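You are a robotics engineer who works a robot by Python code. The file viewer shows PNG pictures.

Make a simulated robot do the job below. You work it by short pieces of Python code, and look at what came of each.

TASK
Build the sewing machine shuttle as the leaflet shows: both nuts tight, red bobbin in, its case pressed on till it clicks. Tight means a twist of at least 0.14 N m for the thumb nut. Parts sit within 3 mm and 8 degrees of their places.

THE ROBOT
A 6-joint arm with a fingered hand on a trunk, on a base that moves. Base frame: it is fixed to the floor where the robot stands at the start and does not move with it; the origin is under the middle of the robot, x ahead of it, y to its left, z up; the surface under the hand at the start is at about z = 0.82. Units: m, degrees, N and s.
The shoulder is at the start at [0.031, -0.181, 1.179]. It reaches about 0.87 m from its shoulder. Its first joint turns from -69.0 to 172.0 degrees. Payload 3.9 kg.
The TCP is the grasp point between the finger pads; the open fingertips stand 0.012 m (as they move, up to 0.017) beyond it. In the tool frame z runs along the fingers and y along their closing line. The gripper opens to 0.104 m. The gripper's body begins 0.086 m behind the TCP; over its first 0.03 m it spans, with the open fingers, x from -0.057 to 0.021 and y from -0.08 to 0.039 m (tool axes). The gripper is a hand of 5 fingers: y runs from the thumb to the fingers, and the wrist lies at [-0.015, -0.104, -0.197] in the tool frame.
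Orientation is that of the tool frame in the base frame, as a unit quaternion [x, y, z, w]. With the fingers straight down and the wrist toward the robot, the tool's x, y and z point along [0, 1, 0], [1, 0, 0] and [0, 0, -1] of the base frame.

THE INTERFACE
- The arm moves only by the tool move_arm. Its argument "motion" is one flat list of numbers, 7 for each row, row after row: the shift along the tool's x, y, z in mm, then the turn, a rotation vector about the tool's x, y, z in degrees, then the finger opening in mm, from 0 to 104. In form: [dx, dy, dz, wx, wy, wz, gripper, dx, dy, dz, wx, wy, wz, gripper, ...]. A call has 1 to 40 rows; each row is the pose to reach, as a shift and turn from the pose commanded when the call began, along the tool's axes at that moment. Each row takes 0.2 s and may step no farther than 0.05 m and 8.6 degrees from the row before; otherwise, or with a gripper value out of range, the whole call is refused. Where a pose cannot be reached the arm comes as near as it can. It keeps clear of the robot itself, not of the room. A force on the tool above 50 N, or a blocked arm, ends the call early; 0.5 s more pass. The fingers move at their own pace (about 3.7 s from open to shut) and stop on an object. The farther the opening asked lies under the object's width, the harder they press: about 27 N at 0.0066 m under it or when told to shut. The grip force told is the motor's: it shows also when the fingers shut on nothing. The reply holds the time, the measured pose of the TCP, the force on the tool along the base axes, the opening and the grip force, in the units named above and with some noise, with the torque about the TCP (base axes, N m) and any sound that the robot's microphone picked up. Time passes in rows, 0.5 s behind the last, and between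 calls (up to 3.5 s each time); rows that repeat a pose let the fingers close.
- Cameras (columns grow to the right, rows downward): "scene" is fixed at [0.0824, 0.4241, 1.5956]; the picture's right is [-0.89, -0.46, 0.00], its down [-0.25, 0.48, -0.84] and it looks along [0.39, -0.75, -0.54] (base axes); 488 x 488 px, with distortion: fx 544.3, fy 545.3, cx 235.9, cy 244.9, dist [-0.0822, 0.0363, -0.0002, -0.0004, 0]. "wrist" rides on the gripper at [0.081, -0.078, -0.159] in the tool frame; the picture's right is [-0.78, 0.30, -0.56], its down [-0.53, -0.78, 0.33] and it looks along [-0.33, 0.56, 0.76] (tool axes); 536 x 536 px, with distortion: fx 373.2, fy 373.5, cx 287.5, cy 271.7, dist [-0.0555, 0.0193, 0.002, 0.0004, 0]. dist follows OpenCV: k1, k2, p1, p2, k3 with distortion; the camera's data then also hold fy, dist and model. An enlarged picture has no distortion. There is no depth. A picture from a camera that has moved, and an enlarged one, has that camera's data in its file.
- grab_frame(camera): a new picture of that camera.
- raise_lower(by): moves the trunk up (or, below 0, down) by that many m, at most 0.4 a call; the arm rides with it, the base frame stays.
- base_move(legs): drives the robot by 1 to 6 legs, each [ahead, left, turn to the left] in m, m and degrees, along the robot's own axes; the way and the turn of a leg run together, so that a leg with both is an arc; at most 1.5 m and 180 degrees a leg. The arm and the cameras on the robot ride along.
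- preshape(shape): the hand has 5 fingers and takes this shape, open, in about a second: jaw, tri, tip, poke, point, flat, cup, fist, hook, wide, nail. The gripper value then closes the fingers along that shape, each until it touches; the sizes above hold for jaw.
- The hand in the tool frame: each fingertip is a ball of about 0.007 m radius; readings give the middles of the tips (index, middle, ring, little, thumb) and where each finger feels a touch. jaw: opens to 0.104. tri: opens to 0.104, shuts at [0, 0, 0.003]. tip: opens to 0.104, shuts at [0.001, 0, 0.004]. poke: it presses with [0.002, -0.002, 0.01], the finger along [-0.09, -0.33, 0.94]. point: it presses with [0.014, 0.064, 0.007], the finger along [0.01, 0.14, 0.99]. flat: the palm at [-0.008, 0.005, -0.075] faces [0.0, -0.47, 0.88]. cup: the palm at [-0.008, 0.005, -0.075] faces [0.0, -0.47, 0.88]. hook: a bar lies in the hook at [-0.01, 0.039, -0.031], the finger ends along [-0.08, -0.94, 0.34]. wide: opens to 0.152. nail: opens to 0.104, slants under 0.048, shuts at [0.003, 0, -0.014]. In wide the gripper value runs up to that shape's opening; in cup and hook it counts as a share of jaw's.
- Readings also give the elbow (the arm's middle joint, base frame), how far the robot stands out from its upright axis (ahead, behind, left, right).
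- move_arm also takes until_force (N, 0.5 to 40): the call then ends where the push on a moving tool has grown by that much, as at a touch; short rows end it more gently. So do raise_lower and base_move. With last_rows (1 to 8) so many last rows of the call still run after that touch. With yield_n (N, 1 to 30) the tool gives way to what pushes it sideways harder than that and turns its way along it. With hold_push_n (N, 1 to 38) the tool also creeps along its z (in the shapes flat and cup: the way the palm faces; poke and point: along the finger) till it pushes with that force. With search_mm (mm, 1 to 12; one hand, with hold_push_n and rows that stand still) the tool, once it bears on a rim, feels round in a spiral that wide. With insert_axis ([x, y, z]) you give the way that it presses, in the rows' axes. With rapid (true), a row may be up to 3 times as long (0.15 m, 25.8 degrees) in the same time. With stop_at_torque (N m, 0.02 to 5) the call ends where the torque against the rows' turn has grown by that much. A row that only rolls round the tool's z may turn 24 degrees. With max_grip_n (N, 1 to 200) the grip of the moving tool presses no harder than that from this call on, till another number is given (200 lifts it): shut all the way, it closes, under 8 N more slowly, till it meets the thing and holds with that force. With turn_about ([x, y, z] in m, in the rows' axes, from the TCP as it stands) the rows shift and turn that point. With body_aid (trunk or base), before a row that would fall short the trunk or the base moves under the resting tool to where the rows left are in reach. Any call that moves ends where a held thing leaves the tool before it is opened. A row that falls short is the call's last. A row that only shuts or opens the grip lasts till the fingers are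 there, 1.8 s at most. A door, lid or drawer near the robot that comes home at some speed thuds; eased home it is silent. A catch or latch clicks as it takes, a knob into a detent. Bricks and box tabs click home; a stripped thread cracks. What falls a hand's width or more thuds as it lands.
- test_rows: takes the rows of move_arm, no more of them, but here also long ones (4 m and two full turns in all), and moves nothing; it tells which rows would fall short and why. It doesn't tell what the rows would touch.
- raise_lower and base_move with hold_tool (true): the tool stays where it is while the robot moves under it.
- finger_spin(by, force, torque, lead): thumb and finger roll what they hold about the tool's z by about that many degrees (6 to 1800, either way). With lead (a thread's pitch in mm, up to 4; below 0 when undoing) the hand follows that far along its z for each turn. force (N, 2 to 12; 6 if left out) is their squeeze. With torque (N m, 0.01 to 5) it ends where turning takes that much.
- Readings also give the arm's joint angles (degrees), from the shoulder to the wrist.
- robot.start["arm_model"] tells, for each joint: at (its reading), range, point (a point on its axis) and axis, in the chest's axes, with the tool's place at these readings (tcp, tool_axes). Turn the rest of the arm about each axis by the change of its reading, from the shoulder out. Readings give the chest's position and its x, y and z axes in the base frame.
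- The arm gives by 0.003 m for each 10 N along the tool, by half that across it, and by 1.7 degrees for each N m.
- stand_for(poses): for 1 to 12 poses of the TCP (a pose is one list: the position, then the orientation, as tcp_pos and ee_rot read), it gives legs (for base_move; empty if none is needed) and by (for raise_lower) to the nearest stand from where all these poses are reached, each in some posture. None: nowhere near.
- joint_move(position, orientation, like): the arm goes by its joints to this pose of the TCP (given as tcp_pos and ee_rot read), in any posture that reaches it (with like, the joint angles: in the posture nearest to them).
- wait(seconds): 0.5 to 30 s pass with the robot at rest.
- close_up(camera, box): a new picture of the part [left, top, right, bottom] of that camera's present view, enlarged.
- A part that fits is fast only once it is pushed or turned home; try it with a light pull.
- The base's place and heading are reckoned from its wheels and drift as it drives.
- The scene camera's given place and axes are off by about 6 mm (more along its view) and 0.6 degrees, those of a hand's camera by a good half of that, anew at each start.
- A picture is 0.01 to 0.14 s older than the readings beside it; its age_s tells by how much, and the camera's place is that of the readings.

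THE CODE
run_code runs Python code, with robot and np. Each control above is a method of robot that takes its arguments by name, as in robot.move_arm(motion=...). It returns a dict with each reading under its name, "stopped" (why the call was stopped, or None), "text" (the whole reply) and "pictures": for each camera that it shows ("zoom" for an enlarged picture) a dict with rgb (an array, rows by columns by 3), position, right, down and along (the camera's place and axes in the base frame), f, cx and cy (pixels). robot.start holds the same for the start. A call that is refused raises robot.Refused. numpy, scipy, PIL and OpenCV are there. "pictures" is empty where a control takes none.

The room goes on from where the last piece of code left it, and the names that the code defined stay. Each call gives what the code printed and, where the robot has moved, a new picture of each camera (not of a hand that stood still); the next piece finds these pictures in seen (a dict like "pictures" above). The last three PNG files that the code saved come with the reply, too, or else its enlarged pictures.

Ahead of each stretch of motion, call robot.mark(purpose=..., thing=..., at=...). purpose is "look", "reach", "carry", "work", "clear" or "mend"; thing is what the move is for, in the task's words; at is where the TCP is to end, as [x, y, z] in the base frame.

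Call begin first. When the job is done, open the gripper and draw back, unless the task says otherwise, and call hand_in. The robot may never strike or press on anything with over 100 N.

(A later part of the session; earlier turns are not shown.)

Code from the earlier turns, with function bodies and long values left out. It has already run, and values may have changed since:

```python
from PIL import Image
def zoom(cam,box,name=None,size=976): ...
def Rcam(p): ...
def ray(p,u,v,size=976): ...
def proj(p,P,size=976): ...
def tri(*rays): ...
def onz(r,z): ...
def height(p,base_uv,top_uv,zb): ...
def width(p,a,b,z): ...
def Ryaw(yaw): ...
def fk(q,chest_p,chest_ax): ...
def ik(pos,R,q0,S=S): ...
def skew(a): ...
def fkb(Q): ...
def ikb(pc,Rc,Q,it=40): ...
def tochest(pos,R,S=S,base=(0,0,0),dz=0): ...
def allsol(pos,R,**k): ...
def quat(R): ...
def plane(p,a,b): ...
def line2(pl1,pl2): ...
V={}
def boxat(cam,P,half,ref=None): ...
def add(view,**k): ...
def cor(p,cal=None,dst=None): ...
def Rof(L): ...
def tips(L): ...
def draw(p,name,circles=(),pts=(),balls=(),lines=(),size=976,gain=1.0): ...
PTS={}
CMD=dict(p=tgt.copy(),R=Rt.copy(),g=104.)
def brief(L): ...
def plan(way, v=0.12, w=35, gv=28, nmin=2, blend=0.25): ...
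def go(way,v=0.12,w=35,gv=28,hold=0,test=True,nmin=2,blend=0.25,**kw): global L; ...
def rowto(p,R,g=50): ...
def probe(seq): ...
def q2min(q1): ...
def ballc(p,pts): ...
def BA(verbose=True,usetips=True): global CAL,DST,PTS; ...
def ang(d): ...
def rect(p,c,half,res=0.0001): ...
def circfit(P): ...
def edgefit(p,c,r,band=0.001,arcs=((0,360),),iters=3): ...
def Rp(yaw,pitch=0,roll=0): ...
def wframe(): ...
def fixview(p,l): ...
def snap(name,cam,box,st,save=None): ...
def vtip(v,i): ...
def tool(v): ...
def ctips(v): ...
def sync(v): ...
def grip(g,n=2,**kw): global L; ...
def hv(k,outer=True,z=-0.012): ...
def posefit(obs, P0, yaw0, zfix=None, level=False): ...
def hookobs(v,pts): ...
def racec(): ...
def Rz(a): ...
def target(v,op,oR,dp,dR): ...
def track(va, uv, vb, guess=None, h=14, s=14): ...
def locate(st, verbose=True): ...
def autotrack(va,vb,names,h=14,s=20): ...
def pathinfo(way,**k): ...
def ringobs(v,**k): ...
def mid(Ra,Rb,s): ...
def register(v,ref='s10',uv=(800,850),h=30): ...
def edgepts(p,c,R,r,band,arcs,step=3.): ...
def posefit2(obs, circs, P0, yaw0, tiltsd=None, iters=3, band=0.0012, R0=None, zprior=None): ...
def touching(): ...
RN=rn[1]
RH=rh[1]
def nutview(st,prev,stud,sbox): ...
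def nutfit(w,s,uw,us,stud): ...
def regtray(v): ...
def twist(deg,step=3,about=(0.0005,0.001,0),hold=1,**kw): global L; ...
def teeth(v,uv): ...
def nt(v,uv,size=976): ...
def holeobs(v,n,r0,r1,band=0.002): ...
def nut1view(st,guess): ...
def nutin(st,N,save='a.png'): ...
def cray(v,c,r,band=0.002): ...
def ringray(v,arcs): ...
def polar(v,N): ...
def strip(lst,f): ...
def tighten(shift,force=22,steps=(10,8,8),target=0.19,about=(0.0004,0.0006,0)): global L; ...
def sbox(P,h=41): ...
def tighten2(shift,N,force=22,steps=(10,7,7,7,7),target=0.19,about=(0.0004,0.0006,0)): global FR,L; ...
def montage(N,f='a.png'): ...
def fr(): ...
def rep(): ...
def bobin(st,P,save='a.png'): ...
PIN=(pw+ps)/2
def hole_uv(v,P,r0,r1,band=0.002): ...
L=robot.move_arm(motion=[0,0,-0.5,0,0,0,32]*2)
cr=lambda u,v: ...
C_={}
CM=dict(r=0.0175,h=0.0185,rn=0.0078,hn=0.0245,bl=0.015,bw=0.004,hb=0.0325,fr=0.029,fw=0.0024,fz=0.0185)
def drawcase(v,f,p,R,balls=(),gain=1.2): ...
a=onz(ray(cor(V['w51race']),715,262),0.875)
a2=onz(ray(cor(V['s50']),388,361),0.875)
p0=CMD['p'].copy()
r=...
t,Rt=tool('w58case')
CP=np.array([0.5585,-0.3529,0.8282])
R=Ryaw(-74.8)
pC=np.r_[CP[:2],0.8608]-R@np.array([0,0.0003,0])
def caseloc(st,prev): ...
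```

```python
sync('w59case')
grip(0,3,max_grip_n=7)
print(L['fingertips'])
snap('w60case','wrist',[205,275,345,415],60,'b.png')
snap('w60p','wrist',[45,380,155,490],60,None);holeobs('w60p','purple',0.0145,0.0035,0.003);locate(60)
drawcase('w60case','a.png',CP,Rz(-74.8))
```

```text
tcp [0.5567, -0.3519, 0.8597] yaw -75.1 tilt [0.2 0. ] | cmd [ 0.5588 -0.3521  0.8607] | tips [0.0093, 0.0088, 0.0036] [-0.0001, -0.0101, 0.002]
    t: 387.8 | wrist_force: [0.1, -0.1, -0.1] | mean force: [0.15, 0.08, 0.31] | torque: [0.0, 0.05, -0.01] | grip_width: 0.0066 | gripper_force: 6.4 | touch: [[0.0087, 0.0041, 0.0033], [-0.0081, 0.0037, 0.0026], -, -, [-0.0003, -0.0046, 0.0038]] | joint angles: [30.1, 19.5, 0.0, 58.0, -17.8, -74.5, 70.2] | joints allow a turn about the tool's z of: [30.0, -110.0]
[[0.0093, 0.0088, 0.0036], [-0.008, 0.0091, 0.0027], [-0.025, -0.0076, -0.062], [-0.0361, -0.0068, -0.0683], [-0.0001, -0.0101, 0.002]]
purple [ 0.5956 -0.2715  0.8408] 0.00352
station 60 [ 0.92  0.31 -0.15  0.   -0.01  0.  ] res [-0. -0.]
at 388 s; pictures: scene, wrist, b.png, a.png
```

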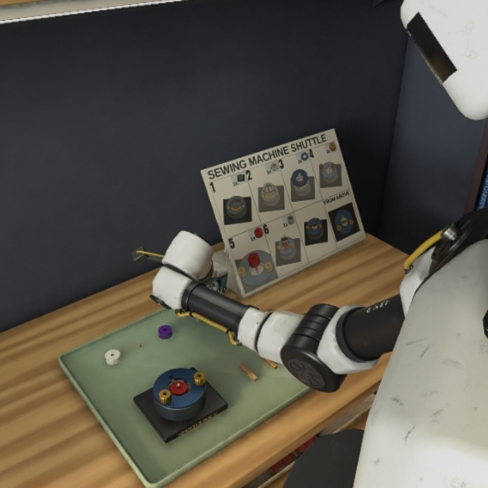

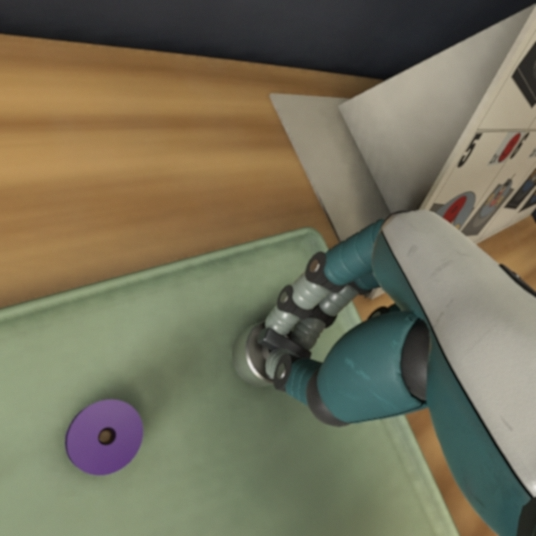

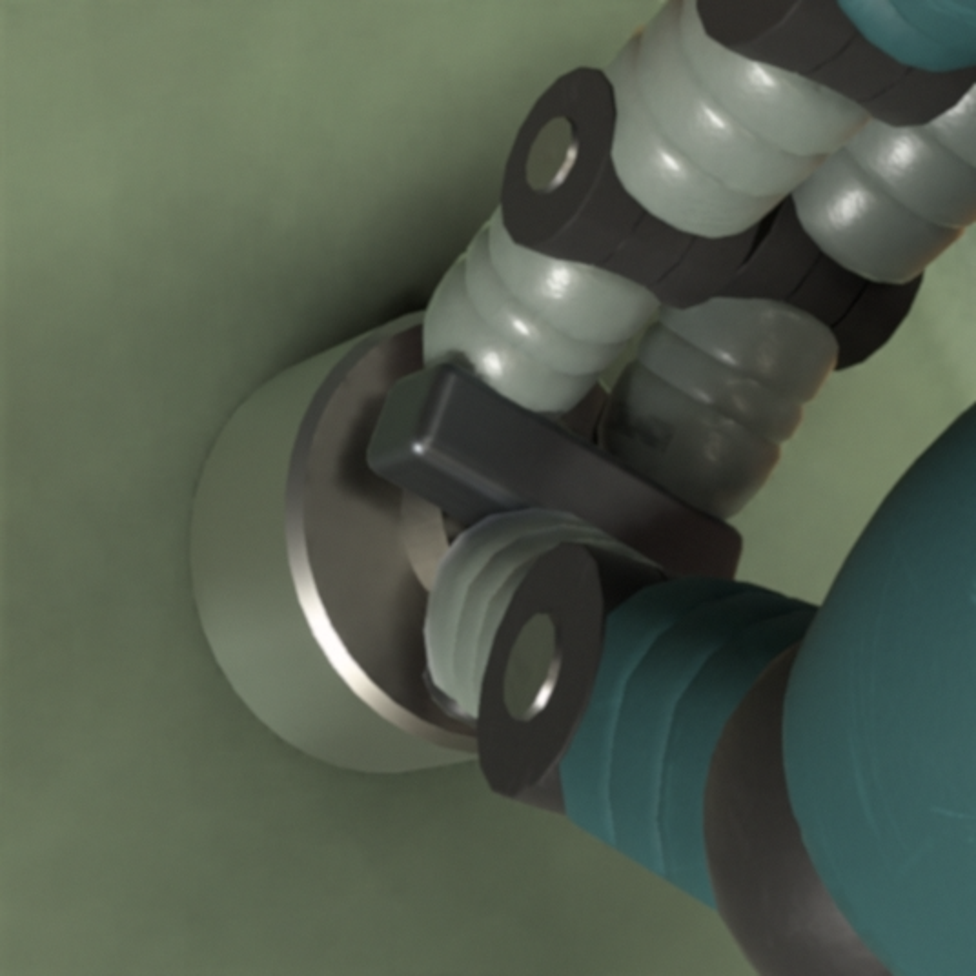

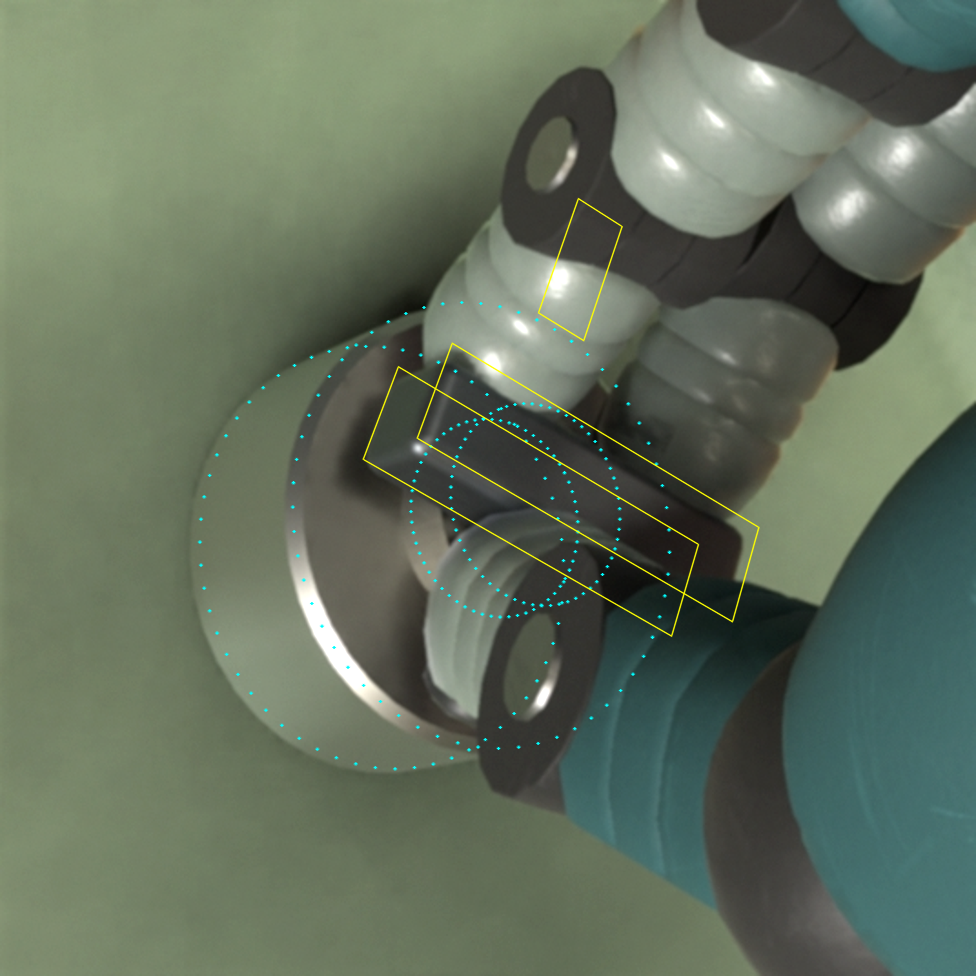

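```python
robot.mark(purpose='carry',thing='bobbin case',at=[0.469,-0.1255,0.898])
p0=CMD['p'].copy()
go([(p0+[0,0,0.006],None,0,0.02)])
print(L['fingertips'])
snap('w61case','wrist',[205,275,345,415],61,'a.png')
A=V['w60case']['rgb'];B_=V['w61case']['rgb']
Image.fromarray(np.dstack([A[:,:,1],B_[:,:,1],B_[:,:,1]])).resize((976,976),Image.BICUBIC).save('b.png')
```

```text
tcp [0.5581, -0.354, 0.8654] yaw -75.1 tilt [ 0.2 -0.1] | cmd [ 0.5588 -0.3521  0.8667] | tips [0.0093, 0.0088, 0.0036] [0.0005, -0.0096, 0.0031]
    t: 388.8 | wrist_force: [-0.5, 0.0, -0.3] | torque: [-0.01, 0.01, -0.01] | grip_width: 0.0065 | gripper_force: 7.4 | touch: [[0.009, 0.0037, 0.0043], [-0.0073, 0.005, 0.0034], -, -, [-0.0009, -0.0053, 0.0037]] | joint angles: [30.2, 19.7, 0.0, 58.7, -17.5, -75.3, 69.8] | joints allow a turn about the tool's z of: [40.0, -110.0]
[[0.0093, 0.0088, 0.0036], [-0.008, 0.0091, 0.0027], [-0.0252, -0.0052, -0.0647], [-0.0372, -0.0061, -0.0696], [0.0005, -0.0096, 0.0031]]
at 389 s; pictures: scene, wrist, a.png, b.png
```

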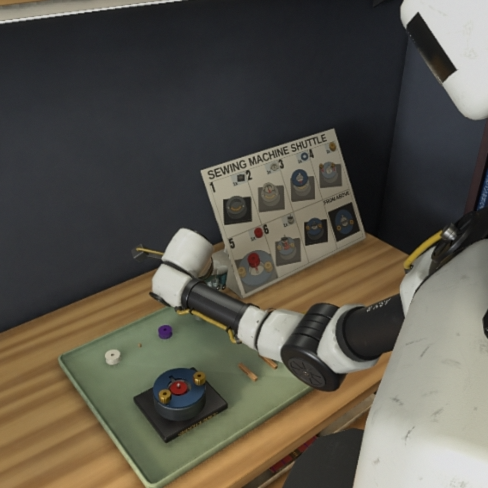

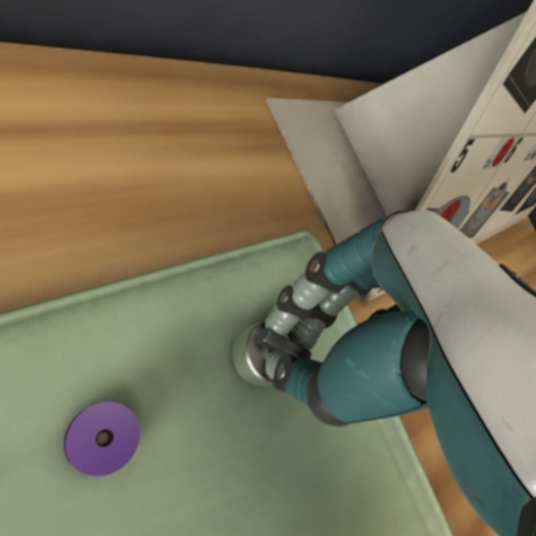

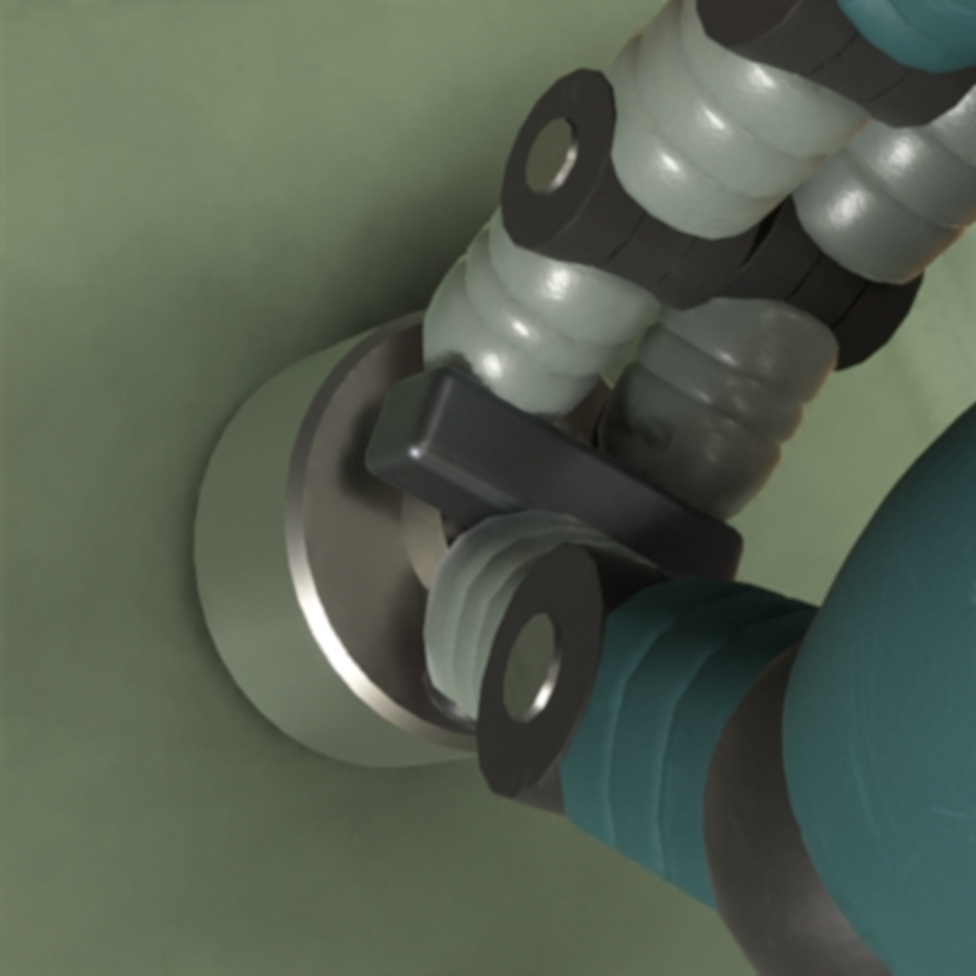

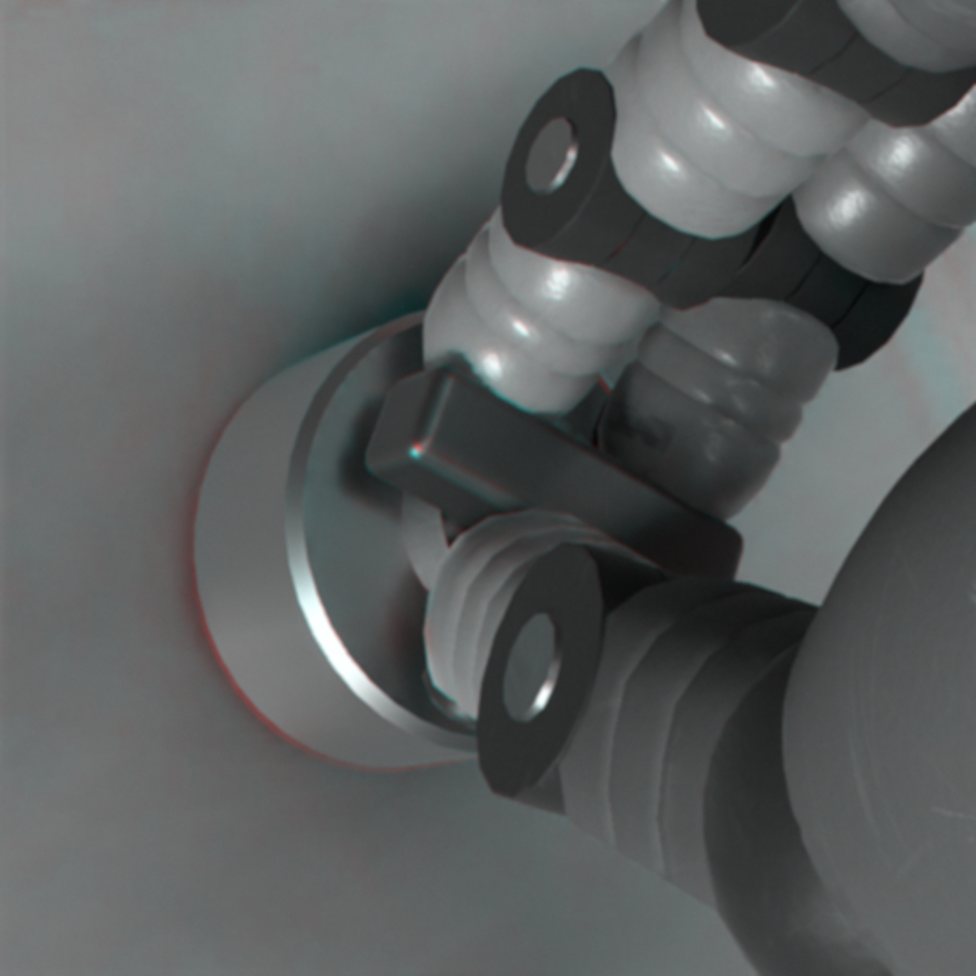

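```python
R=Ryaw(-28.3)
pT=np.r_[PIN[:2],0.9125]-R@np.array([0,0.0008,0])
p0=CMD['p'].copy()
r=go([(p0+[-0.008,0.022,0.035],-70,0,0.07),(pT+[0.04,-0.085,0.015],-42,0,0.1),(pT+[0,0,0.013],R,0,0.08),(pT,R,0,0.035)],w=30)
if r:
    print(L['fingertips'])
    snap('w62case','wrist',[205,275,345,415],62,'a.png')
    snap('s62','scene',[135,345,220,430],62,'b.png');regtray('s62')
    snap('w62race','wrist',[160,255,340,435],62,'c.png')
```

```text
tcp [0.4671, -0.1271, 0.9126] yaw -28.2 tilt [-0.3  0.1] | cmd [ 0.4685 -0.1249  0.9125] | tips [0.0093, 0.0088, 0.0036] [0.0004, -0.0091, 0.0021]
    t: 393.7 | wrist_force: [-0.2, 0.9, -1.3] | torque: [0.0, 0.0, -0.02] | grip_width: 0.0069 | gripper_force: 6.9 | touch: [[0.0074, 0.0036, 0.0042], [-0.0087, 0.0041, 0.0039], -, -, [0.0, -0.0047, 0.0035]] | joint angles: [3.5, -0.1, 0.0, 113.9, -16.9, -84.0, 25.0] | joints allow a turn about the tool's z of: [10.0, -120.0]
[[0.0093, 0.0088, 0.0036], [-0.0092, 0.0098, 0.0042], [-0.0252, -0.0052, -0.0647], [-0.0372, -0.0061, -0.0696], [0.0004, -0.0091, 0.0021]]
at 394 s; pictures: scene, wrist, a.png, b.png, c.png
```

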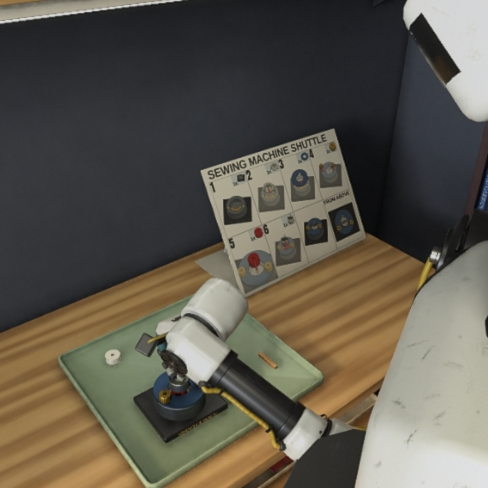

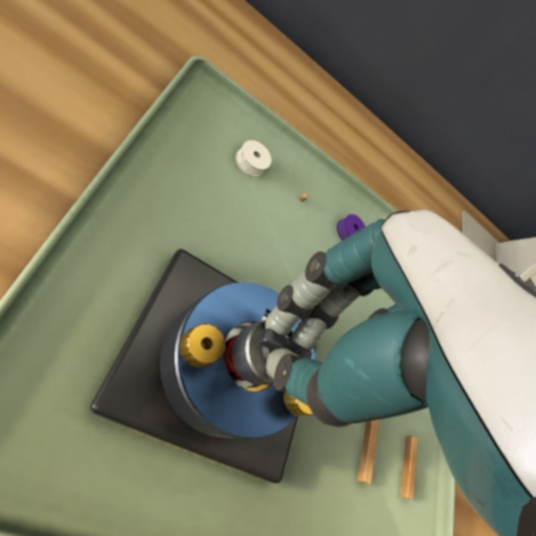

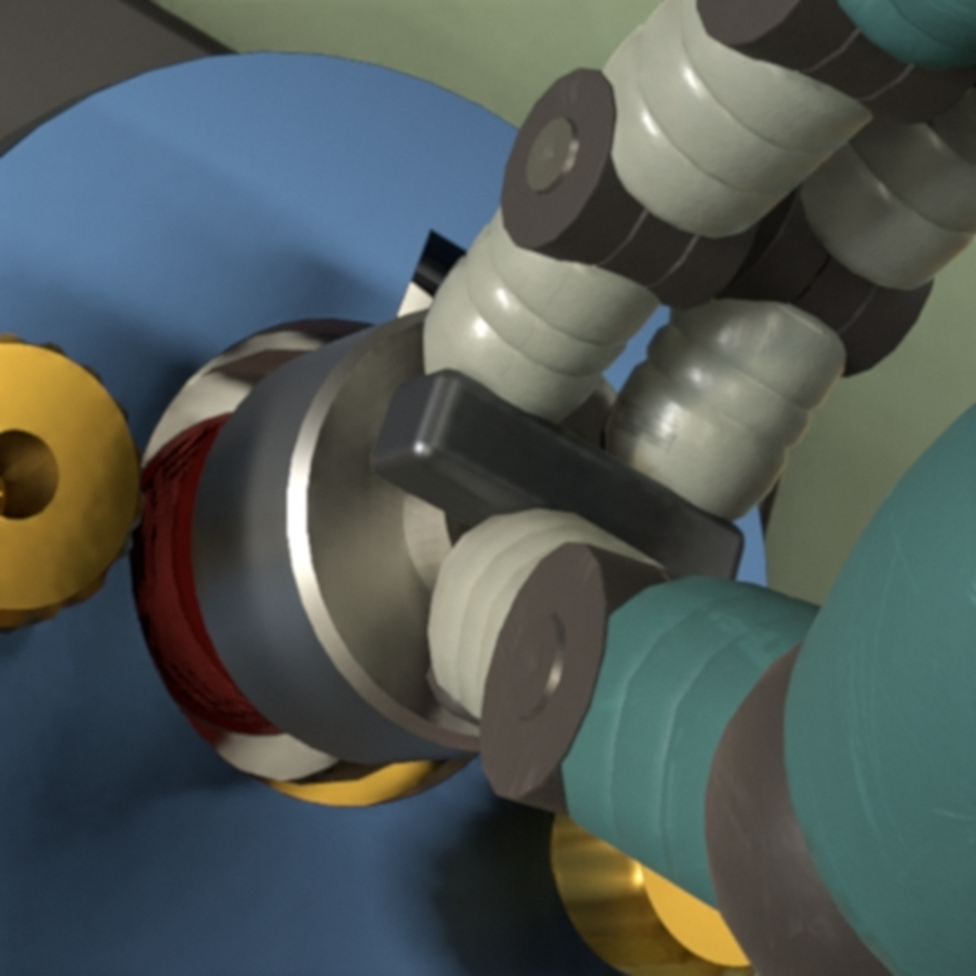

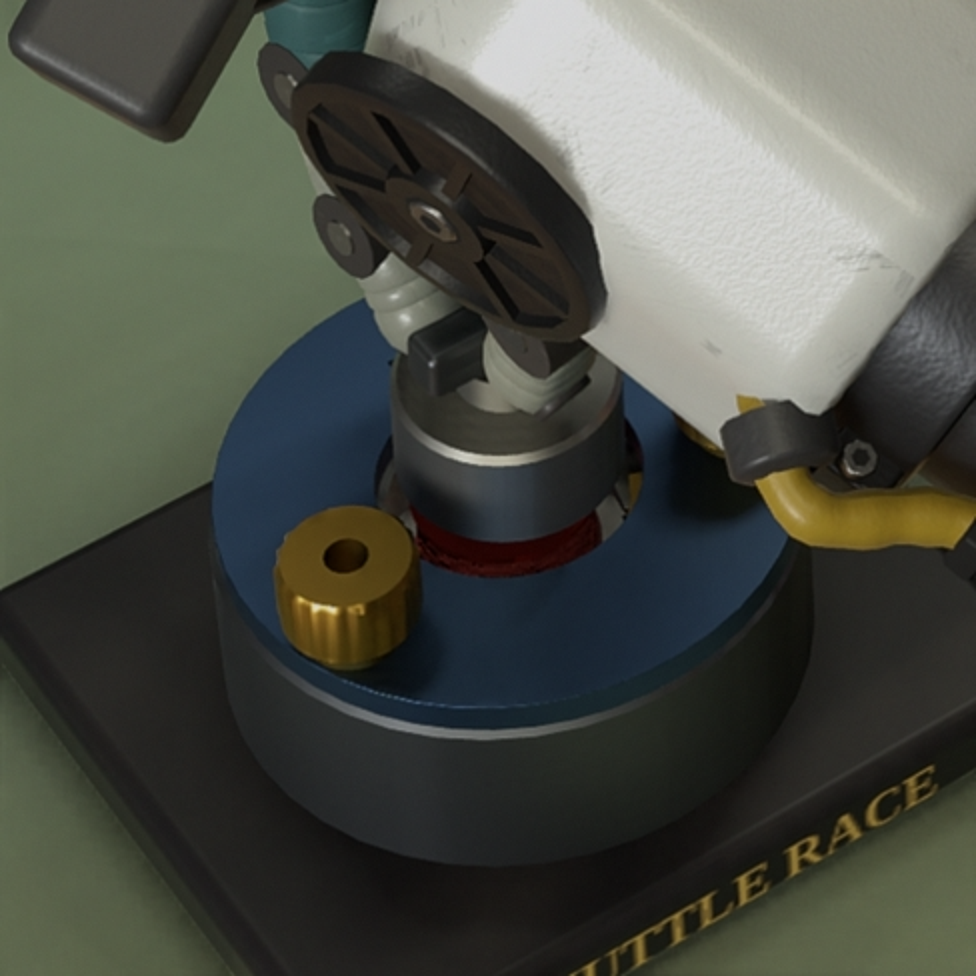

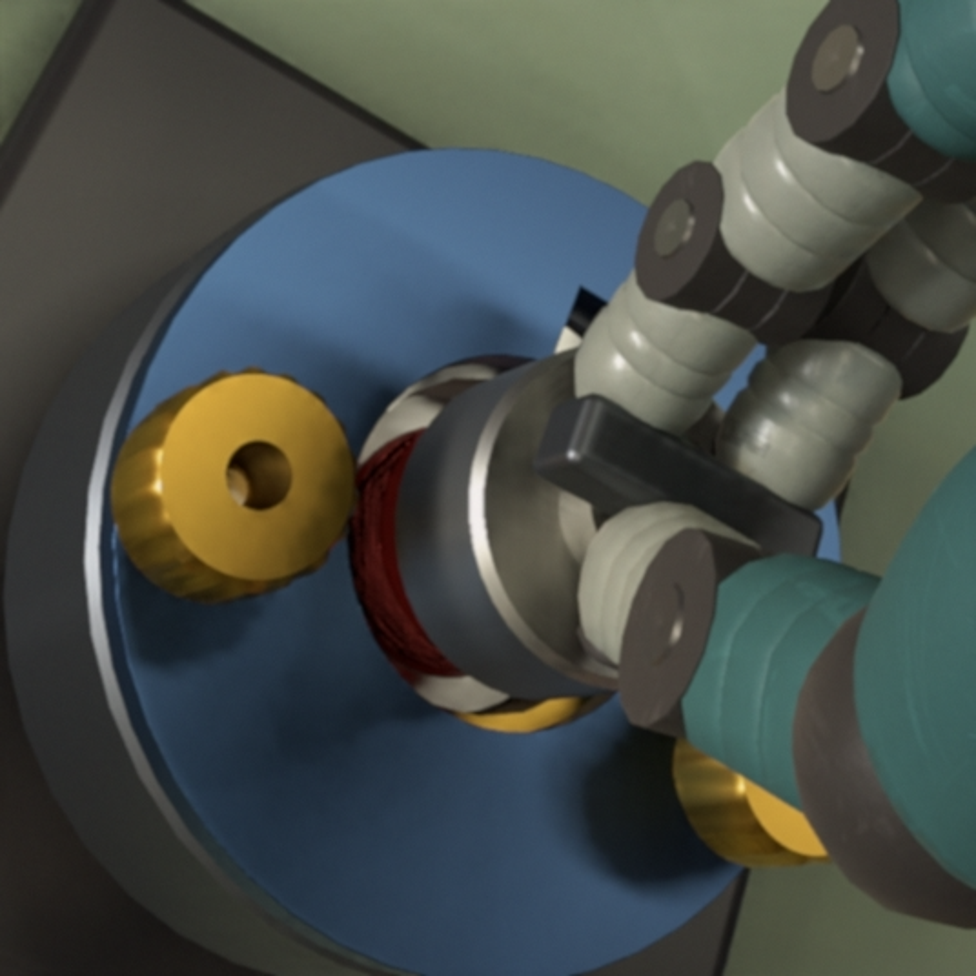

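```python
uv=hole_uv('w62race',PTS['N1h'],RN,RH,0.003);add('w62race',N1h=uv)
snap('w62w','wrist',[210,115,300,205],62,None);holeobs('w62w','white',0.0145,0.0035,0.003)
PTS['nl']=(a+a2)/2;add('w62case',nl=(431,229.5))
locate(62)
print('ring',edgefit(V['w62race'],np.array([0.469,-0.1259,0.875]),0.0454,0.001,arcs=((-30,50),(110,190))),edgefit(V['s62'],np.array([0.469,-0.1259,0.875]),0.0454,0.001,arcs=((-10,50),(110,190))))
print('chamfer top',edgefit(V['w58case'],CP+[0,0,0.017],0.0166,0.0005,arcs=((0,100),)))
M_={n:(C_[n]-CP)@Rz(-74.8) for n in C_}
for n,uv in (('tnl',(341,480)),('bnl',(295,494)),('tfl',(370,402)),('tfr',(648,570))):
    M_[n]=(onz(ray(cor(V['w58case']),*uv),C_[n][2])-CP)@Rz(-74.8)
print({n:(M_[n]*1000).round(1) for n in M_})
obs=[('w62case',M_['tnl'],(425,451)),('w62case',M_['bnl'],(373,466)),('w62case',M_['tfl'],(450,370)),('w62case',M_['tfr'],(742,535)),('s62',M_['tnl'],(432,364))]
t,Rt=tool('w62case');print(t)
circs=[('w62case',0,0.0176,((70,175),)),('w62case',0.016,0.0176,((70,175),)),('s62',0,0.0176,((90,220),)),('s62',0.016,0.0176,((100,200),))]
cp,cR,cy=posefit2(obs,circs,t+[0.0006,-0.0003,-0.0328],-28.2,band=0.0012,iters=4)
drawcase('w62case','a.png',cp,cR);drawcase('s62','b.png',cp,cR)
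print('hub',cp+cR@[0,0,0.015],'pin',PIN,onz(ray(cor(V['s58']),502,447),0.8815))
```

```text
white [ 0.6459 -0.1633  0.8408] 0.0035
station 62 [ 0.53  1.14  0.77  0.02 -0.    0.06] res [-0.1 -0.  -0.4 -0.1  0.5  0.1]
ring (array([ 0.4688, -0.1261,  0.875 ]), np.float64(0.04543), 0.053, 46) (array([ 0.469 , -0.1258,  0.875 ]), np.float64(0.04528), 0.099, 46)
chamfer top (array([ 0.5585, -0.3531,  0.8452]), np.float64(0.01667), 0.024, 32)
{'tnl': array([-3.2, 13.8, 30.5]), 'bnl': array([-3.4, 14.4, 23.9]), 'bnr': array([ -3.4, -14.4,  23.8]), 'tnr': array([ -2.7, -14. ,  30.4]), 'tfl': array([ 3.5, 14.1, 30.8]), 'tfr': array([  3.2, -14.2,  31.1]), 'fl': array([28.4,  2. , 16.9]), 'fr': array([28.5, -2.2, 16.9])}
[ 0.4678 -0.1257  0.9127]
pos [ 0.4685 -0.1263  0.8794] tilt [ 1.1 -1. ] yaw -25.8 med 0.24 sd [0.12 0.11 0.15 0.18 0.26 0.31] pt res [-0.6  1.2 -0.8 -0.6  1.2 -1.6 -3.9 -1.   4.4 -2. ]
hub [ 0.4683 -0.1265  0.8944] pin [ 0.4692 -0.1253  0.8815] [ 0.4693 -0.1252  0.8815]
at 394 s; pictures: a.png, b.png
```

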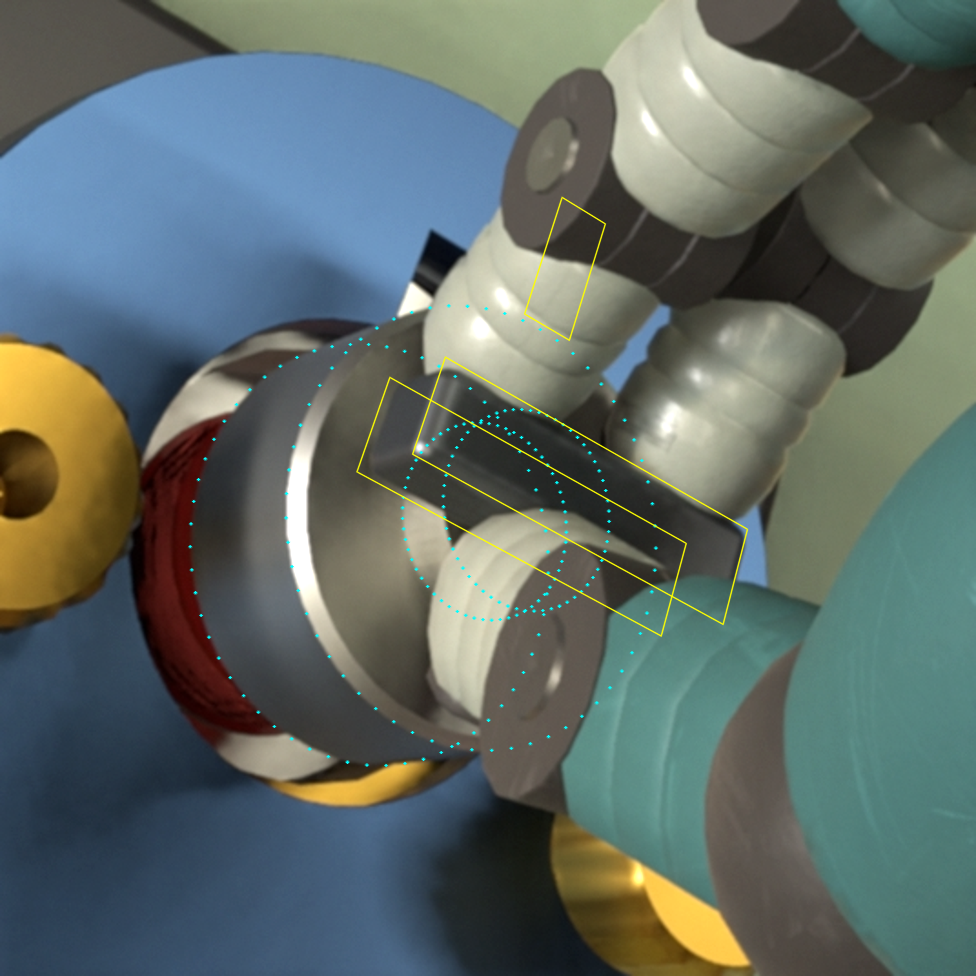

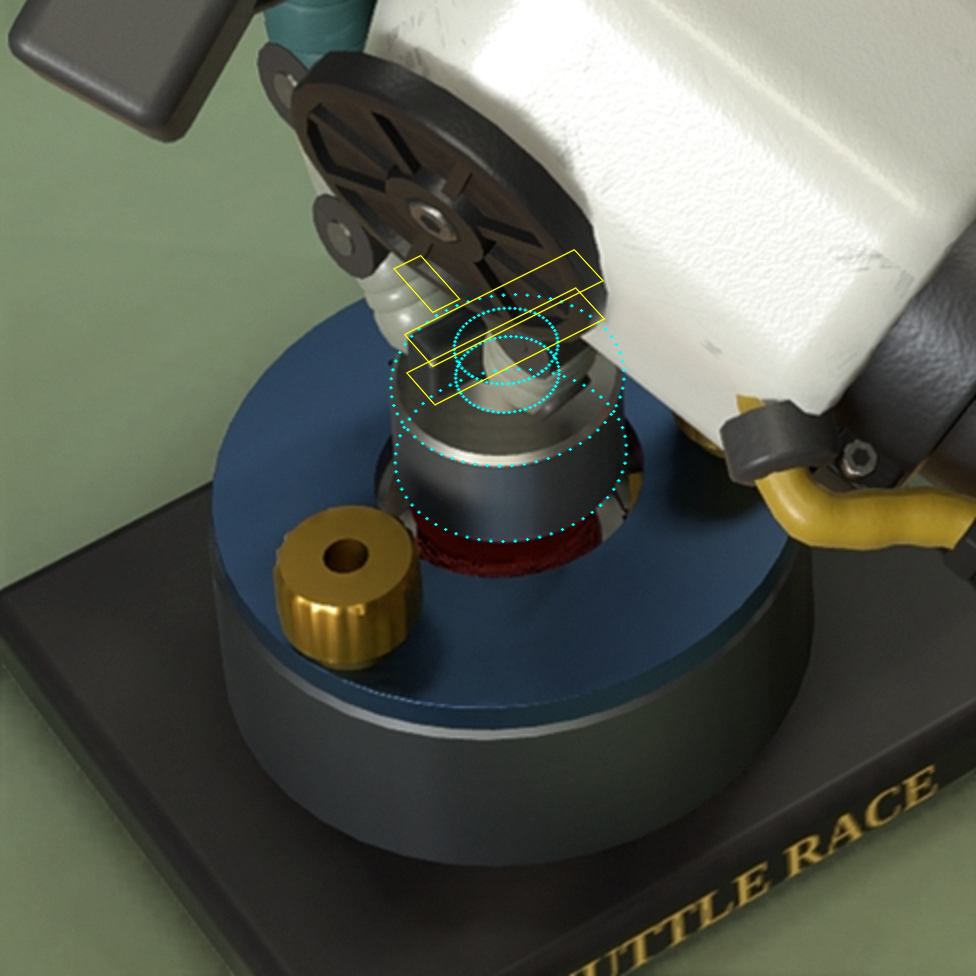

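```python
sync('w62case');CMD['g']=0
PIN=np.array([0.46925,-0.1253,0.8815])
tp,tR=target('w62case',cp,cR,np.r_[PIN[:2],0.8742],Rz(-28.5))
print(tp,ang(tR[:,1]))
r=go([(tp,tR,0)],v=0.012,w=8,until_force=2.0)
def casefit(st,prev,guess,gR,gy,bottom=True):
    v='w%dcase'%st;s='s%d'%st;w='w%drace'%st
    snap(v,'wrist',[205,275,345,415],st,None);snap(s,'scene',[135,345,220,430],st,None);regtray(s);snap(w,'wrist',[160,255,340,435],st,'c.png')
    add(w,N1h=hole_uv(w,PTS['N1h'],RN,RH,0.003))
    u,vv=proj(cor(V[w]),PTS['white'],None)[0]
    snap('w%dw'%st,'wrist',[205,110,305,210],st,None);holeobs('w%dw'%st,'white',0.0145,0.0035,0.003);locate(st)
    obs=[]
    for n,uv in CUV[prev].items():
        u,sc_=track(prev,uv,v,h=9,s=12);print(n,u.round(1),sc_,end='; ')
        if sc_>0.7: obs.append((v,M_[n],u));CUV.setdefault(v,{})[n]=u
    print()
    circs=[(v,0.016,0.0176,((70,175),)),(s,0.016,0.0176,((100,200),))]
    if bottom: circs+=[(v,0,0.0176,((70,175),)),(s,0,0.0176,((90,220),))]
    r=posefit2(obs,circs,guess,gy,band=0.001,iters=4,R0=gR)
    drawcase(v,'a.png',r[0],r[1]);drawcase(s,'b.png',r[0],r[1]);print('tool',tool(v)[0],'hub',r[0]+r[1]@[0,0,0.015]);return r
CUV={'w62case':{'tnl':(425,451),'bnl':(373,466),'tfl':(450,370),'tfr':(742,535)}}
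if r:
    cp,cR,cy=casefit(63,'w62case',np.r_[PIN[:2],0.8742],np.eye(3),-28.5)
```

```text
[ 0.4691 -0.1241  0.9075] -30.87176904217315
tcp [0.469, -0.1247, 0.9081] yaw -30.7 tilt [-1.2 -1.1] | cmd [ 0.4691 -0.1241  0.9075] | tips [0.0093, 0.0088, 0.0036] [0.0004, -0.0091, 0.0021]
    t: 395.1 | wrist_force: [-0.1, -1.1, -0.2] | torque: [-0.01, 0.0, -0.02] | grip_width: 0.0069 | gripper_force: 6.3 | touch: [[0.0083, 0.004, 0.0034], [-0.0088, 0.004, 0.0035], -, -, [0.0002, -0.0049, 0.0027]] | joint angles: [4.2, -2.1, 0.0, 111.6, -20.9, -83.6, 26.2] | joints allow a turn about the tool's z of: [0.0, -130.0]
white [ 0.6478 -0.1632  0.8408] 0.0035
station 63 [-0.19  0.19 -0.29  0.03  0.03  0.07] res [ 0.4  0.1 -0.4 -0.1]
tnl [425.2 451.4] 1.0; bnl [373.6 465.4] 0.94; tfl [450.3 370.1] 1.0; tfr [742.1 535.1] 1.0; 
pos [ 0.4694 -0.1251  0.874 ] tilt [ 0.  -0.1] yaw -28.3 med 0.20 sd [0.11 0.11 0.15 0.18 0.23 0.24] pt res [ 0.1  0.9 -0.8  0.3  1.9 -1.7 -3.1 -0.2]
tool [ 0.4693 -0.1241  0.907 ] hub [ 0.4694 -0.1251  0.889 ]
at 395 s; pictures: scene, wrist, c.png, a.png, b.png
```

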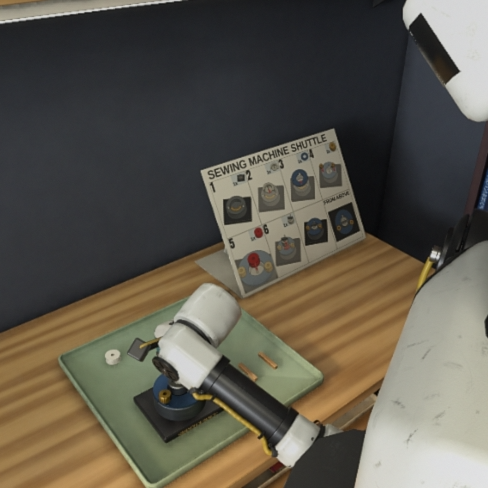

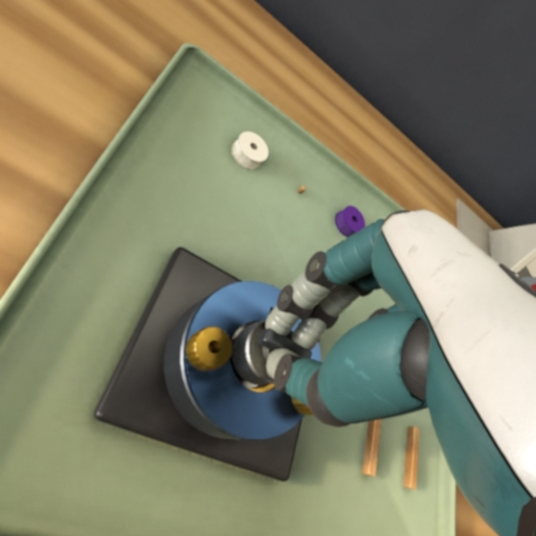

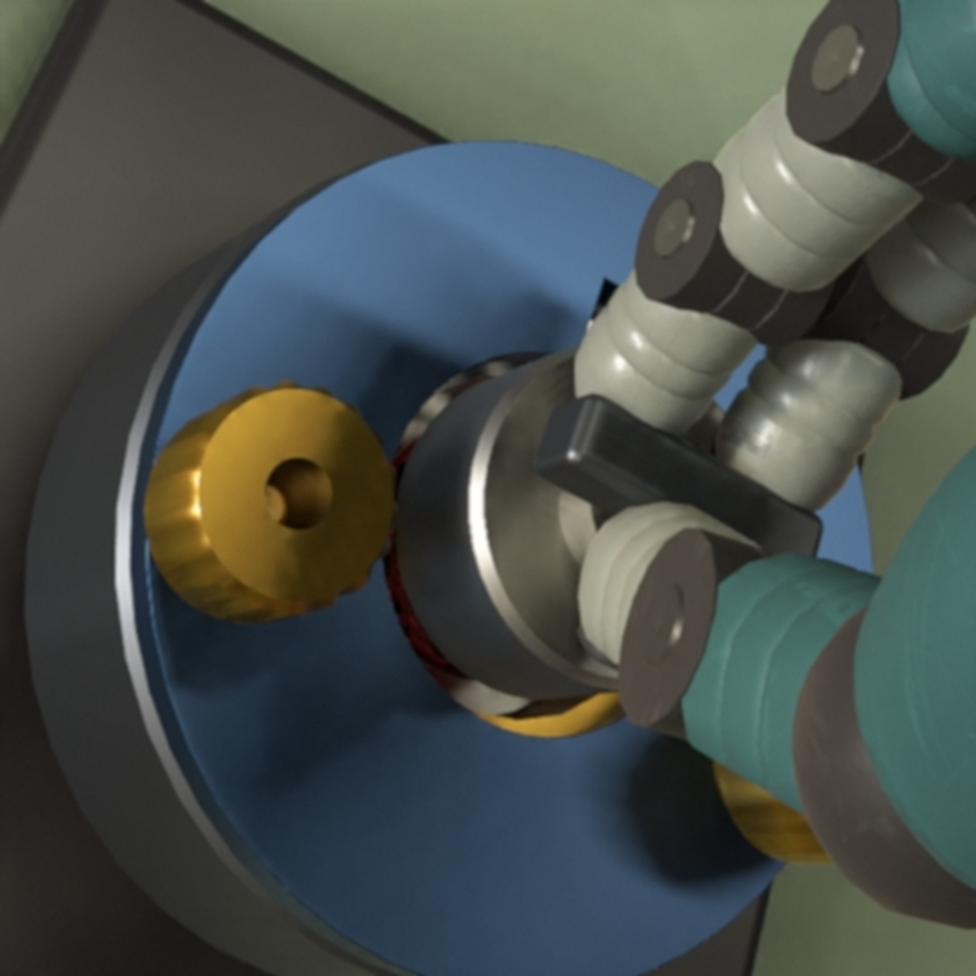

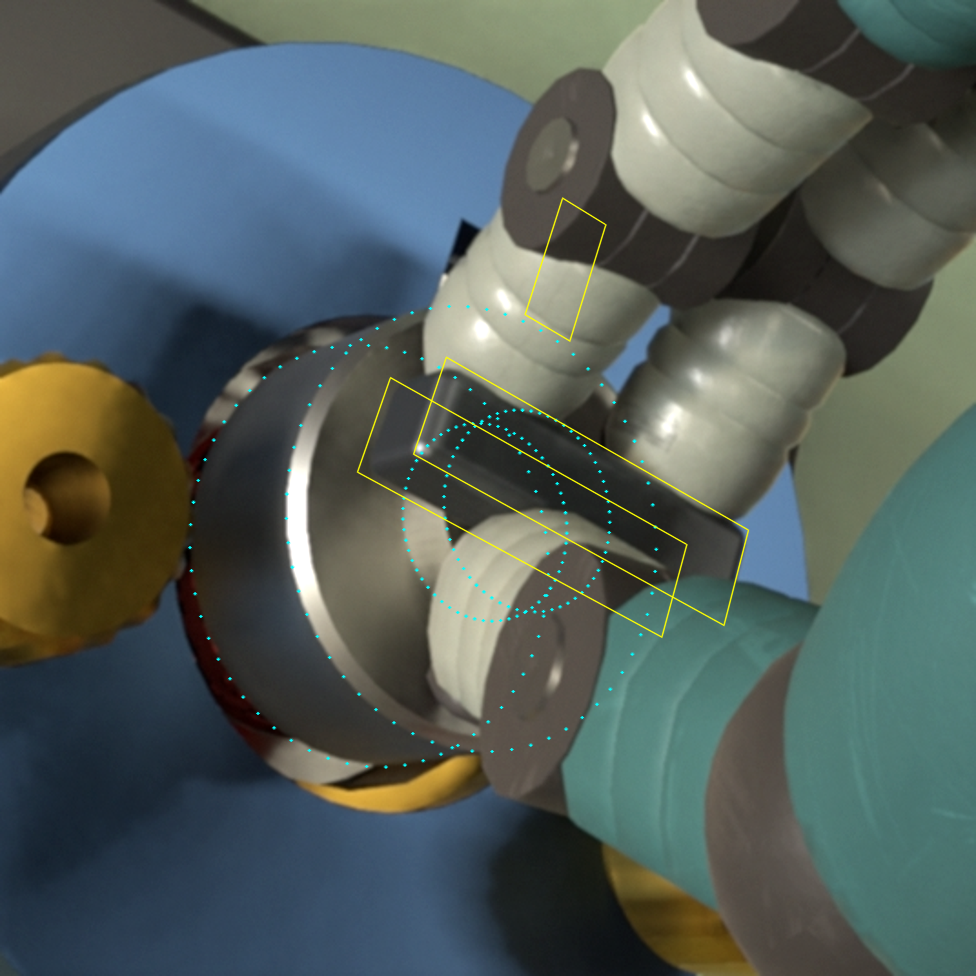

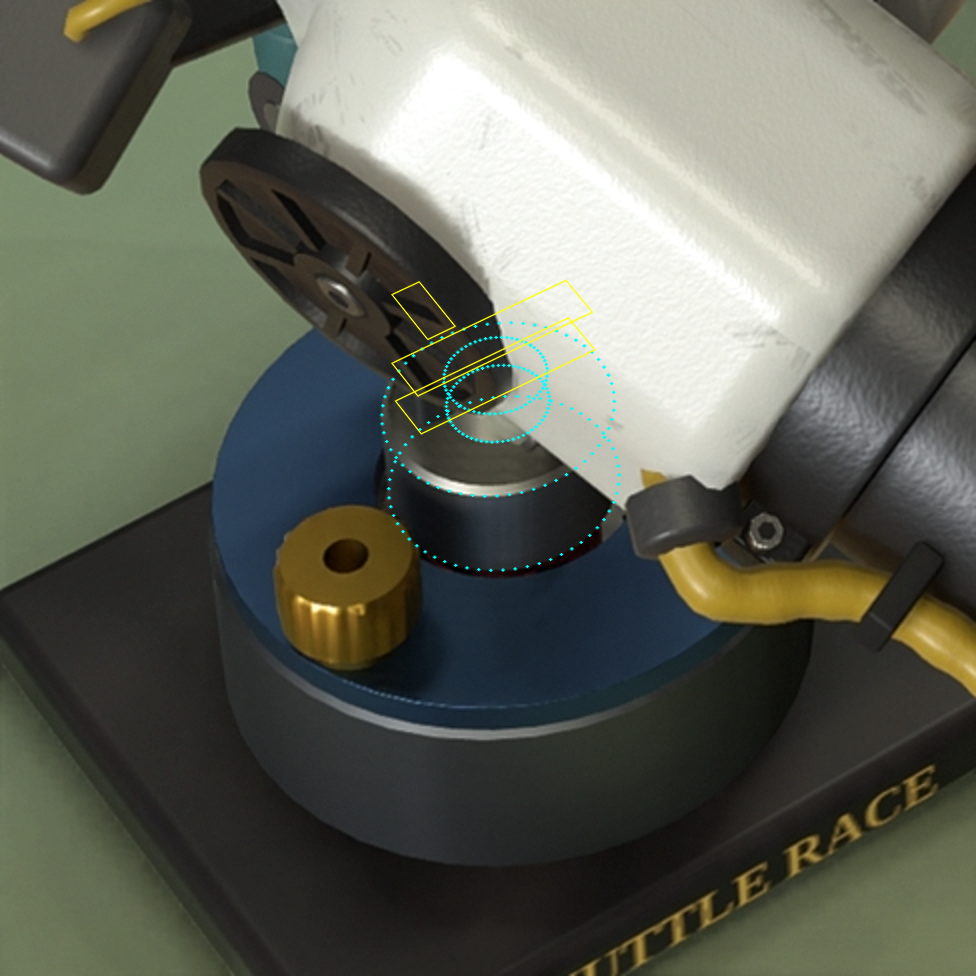

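```python
sync('w63case');CMD['g']=0
p0=CMD['p'].copy()
r=go([(p0+[-0.0002,-0.0003,-0.015],None,0)],v=0.009,until_force=2.5)
if r:
    print(L['fingertips'])
    dz=L['tcp_pos'][2]-p0[2];print(dz)
    try: cp,cR,cy=casefit(64,'w63case',cp+[0,0,dz],cR,cy,bottom=False)
    except Exception as e: print(e)
```

```text
STOPPED: stopped in row 11: the force on the tool changed by as much as was asked; the commanded pose now lies on the row's line, as far along as the tool got
tcp [0.4665, -0.1243, 0.8933] yaw -30.7 tilt [-1.2 -1.1] | cmd [ 0.4665 -0.1243  0.8933] | tips [0.0093, 0.0088, 0.0036] [-0.0006, -0.0103, 0.0026]
    t: 398.2 | wrist_force: [0.2, 0.5, -0.9] | torque: [0.02, -0.04, 0.0] | grip_width: 0.0057 | gripper_force: 7.0 | touch: [[0.0081, 0.003, 0.0046], [-0.009, 0.0051, 0.0042], -, -, [-0.0006, -0.0047, 0.0033]] | joint angles: [3.0, -1.9, 0.0, 110.2, -20.9, -81.2, 27.1] | joints allow a turn about the tool's z of: [0.0, -130.0] | heard: snap | stopped in row 11: the force on the tool changed by as much as was asked; the commanded pose now lies on the row's line, as far along as the tool got
[[0.0093, 0.0088, 0.0036], [-0.0092, 0.0098, 0.0042], [-0.0252, -0.0052, -0.0647], [-0.0372, -0.0061, -0.0696], [-0.0006, -0.0103, 0.0026]]
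-0.013692145041035442
white [ 0.6464 -0.1625  0.8408] 0.0035
station 64 [ 0.57 -0.12  0.28  0.02  0.01  0.07] res [ 0.4  0.  -0.4 -0.1]
tnl [427.2 453.8] 0.99; bnl [859.3 464.3] 0.5; tfl [450.6 372.1] 0.99; tfr [739.8 534.1] 0.99; 
pos [ 0.4689 -0.1252  0.8608] tilt [-0.6 -2.2] yaw -27.6 med 0.19 sd [0.57 0.32 0.32 0.77 1.21 0.46] pt res [-3.4  2.4  1.  -1.1 -0.7 -0.1]
tool [ 0.4679 -0.1242  0.8934] hub [ 0.4683 -0.125   0.8758]
at 398 s; pictures: scene, wrist, c.png, a.png, b.png
```

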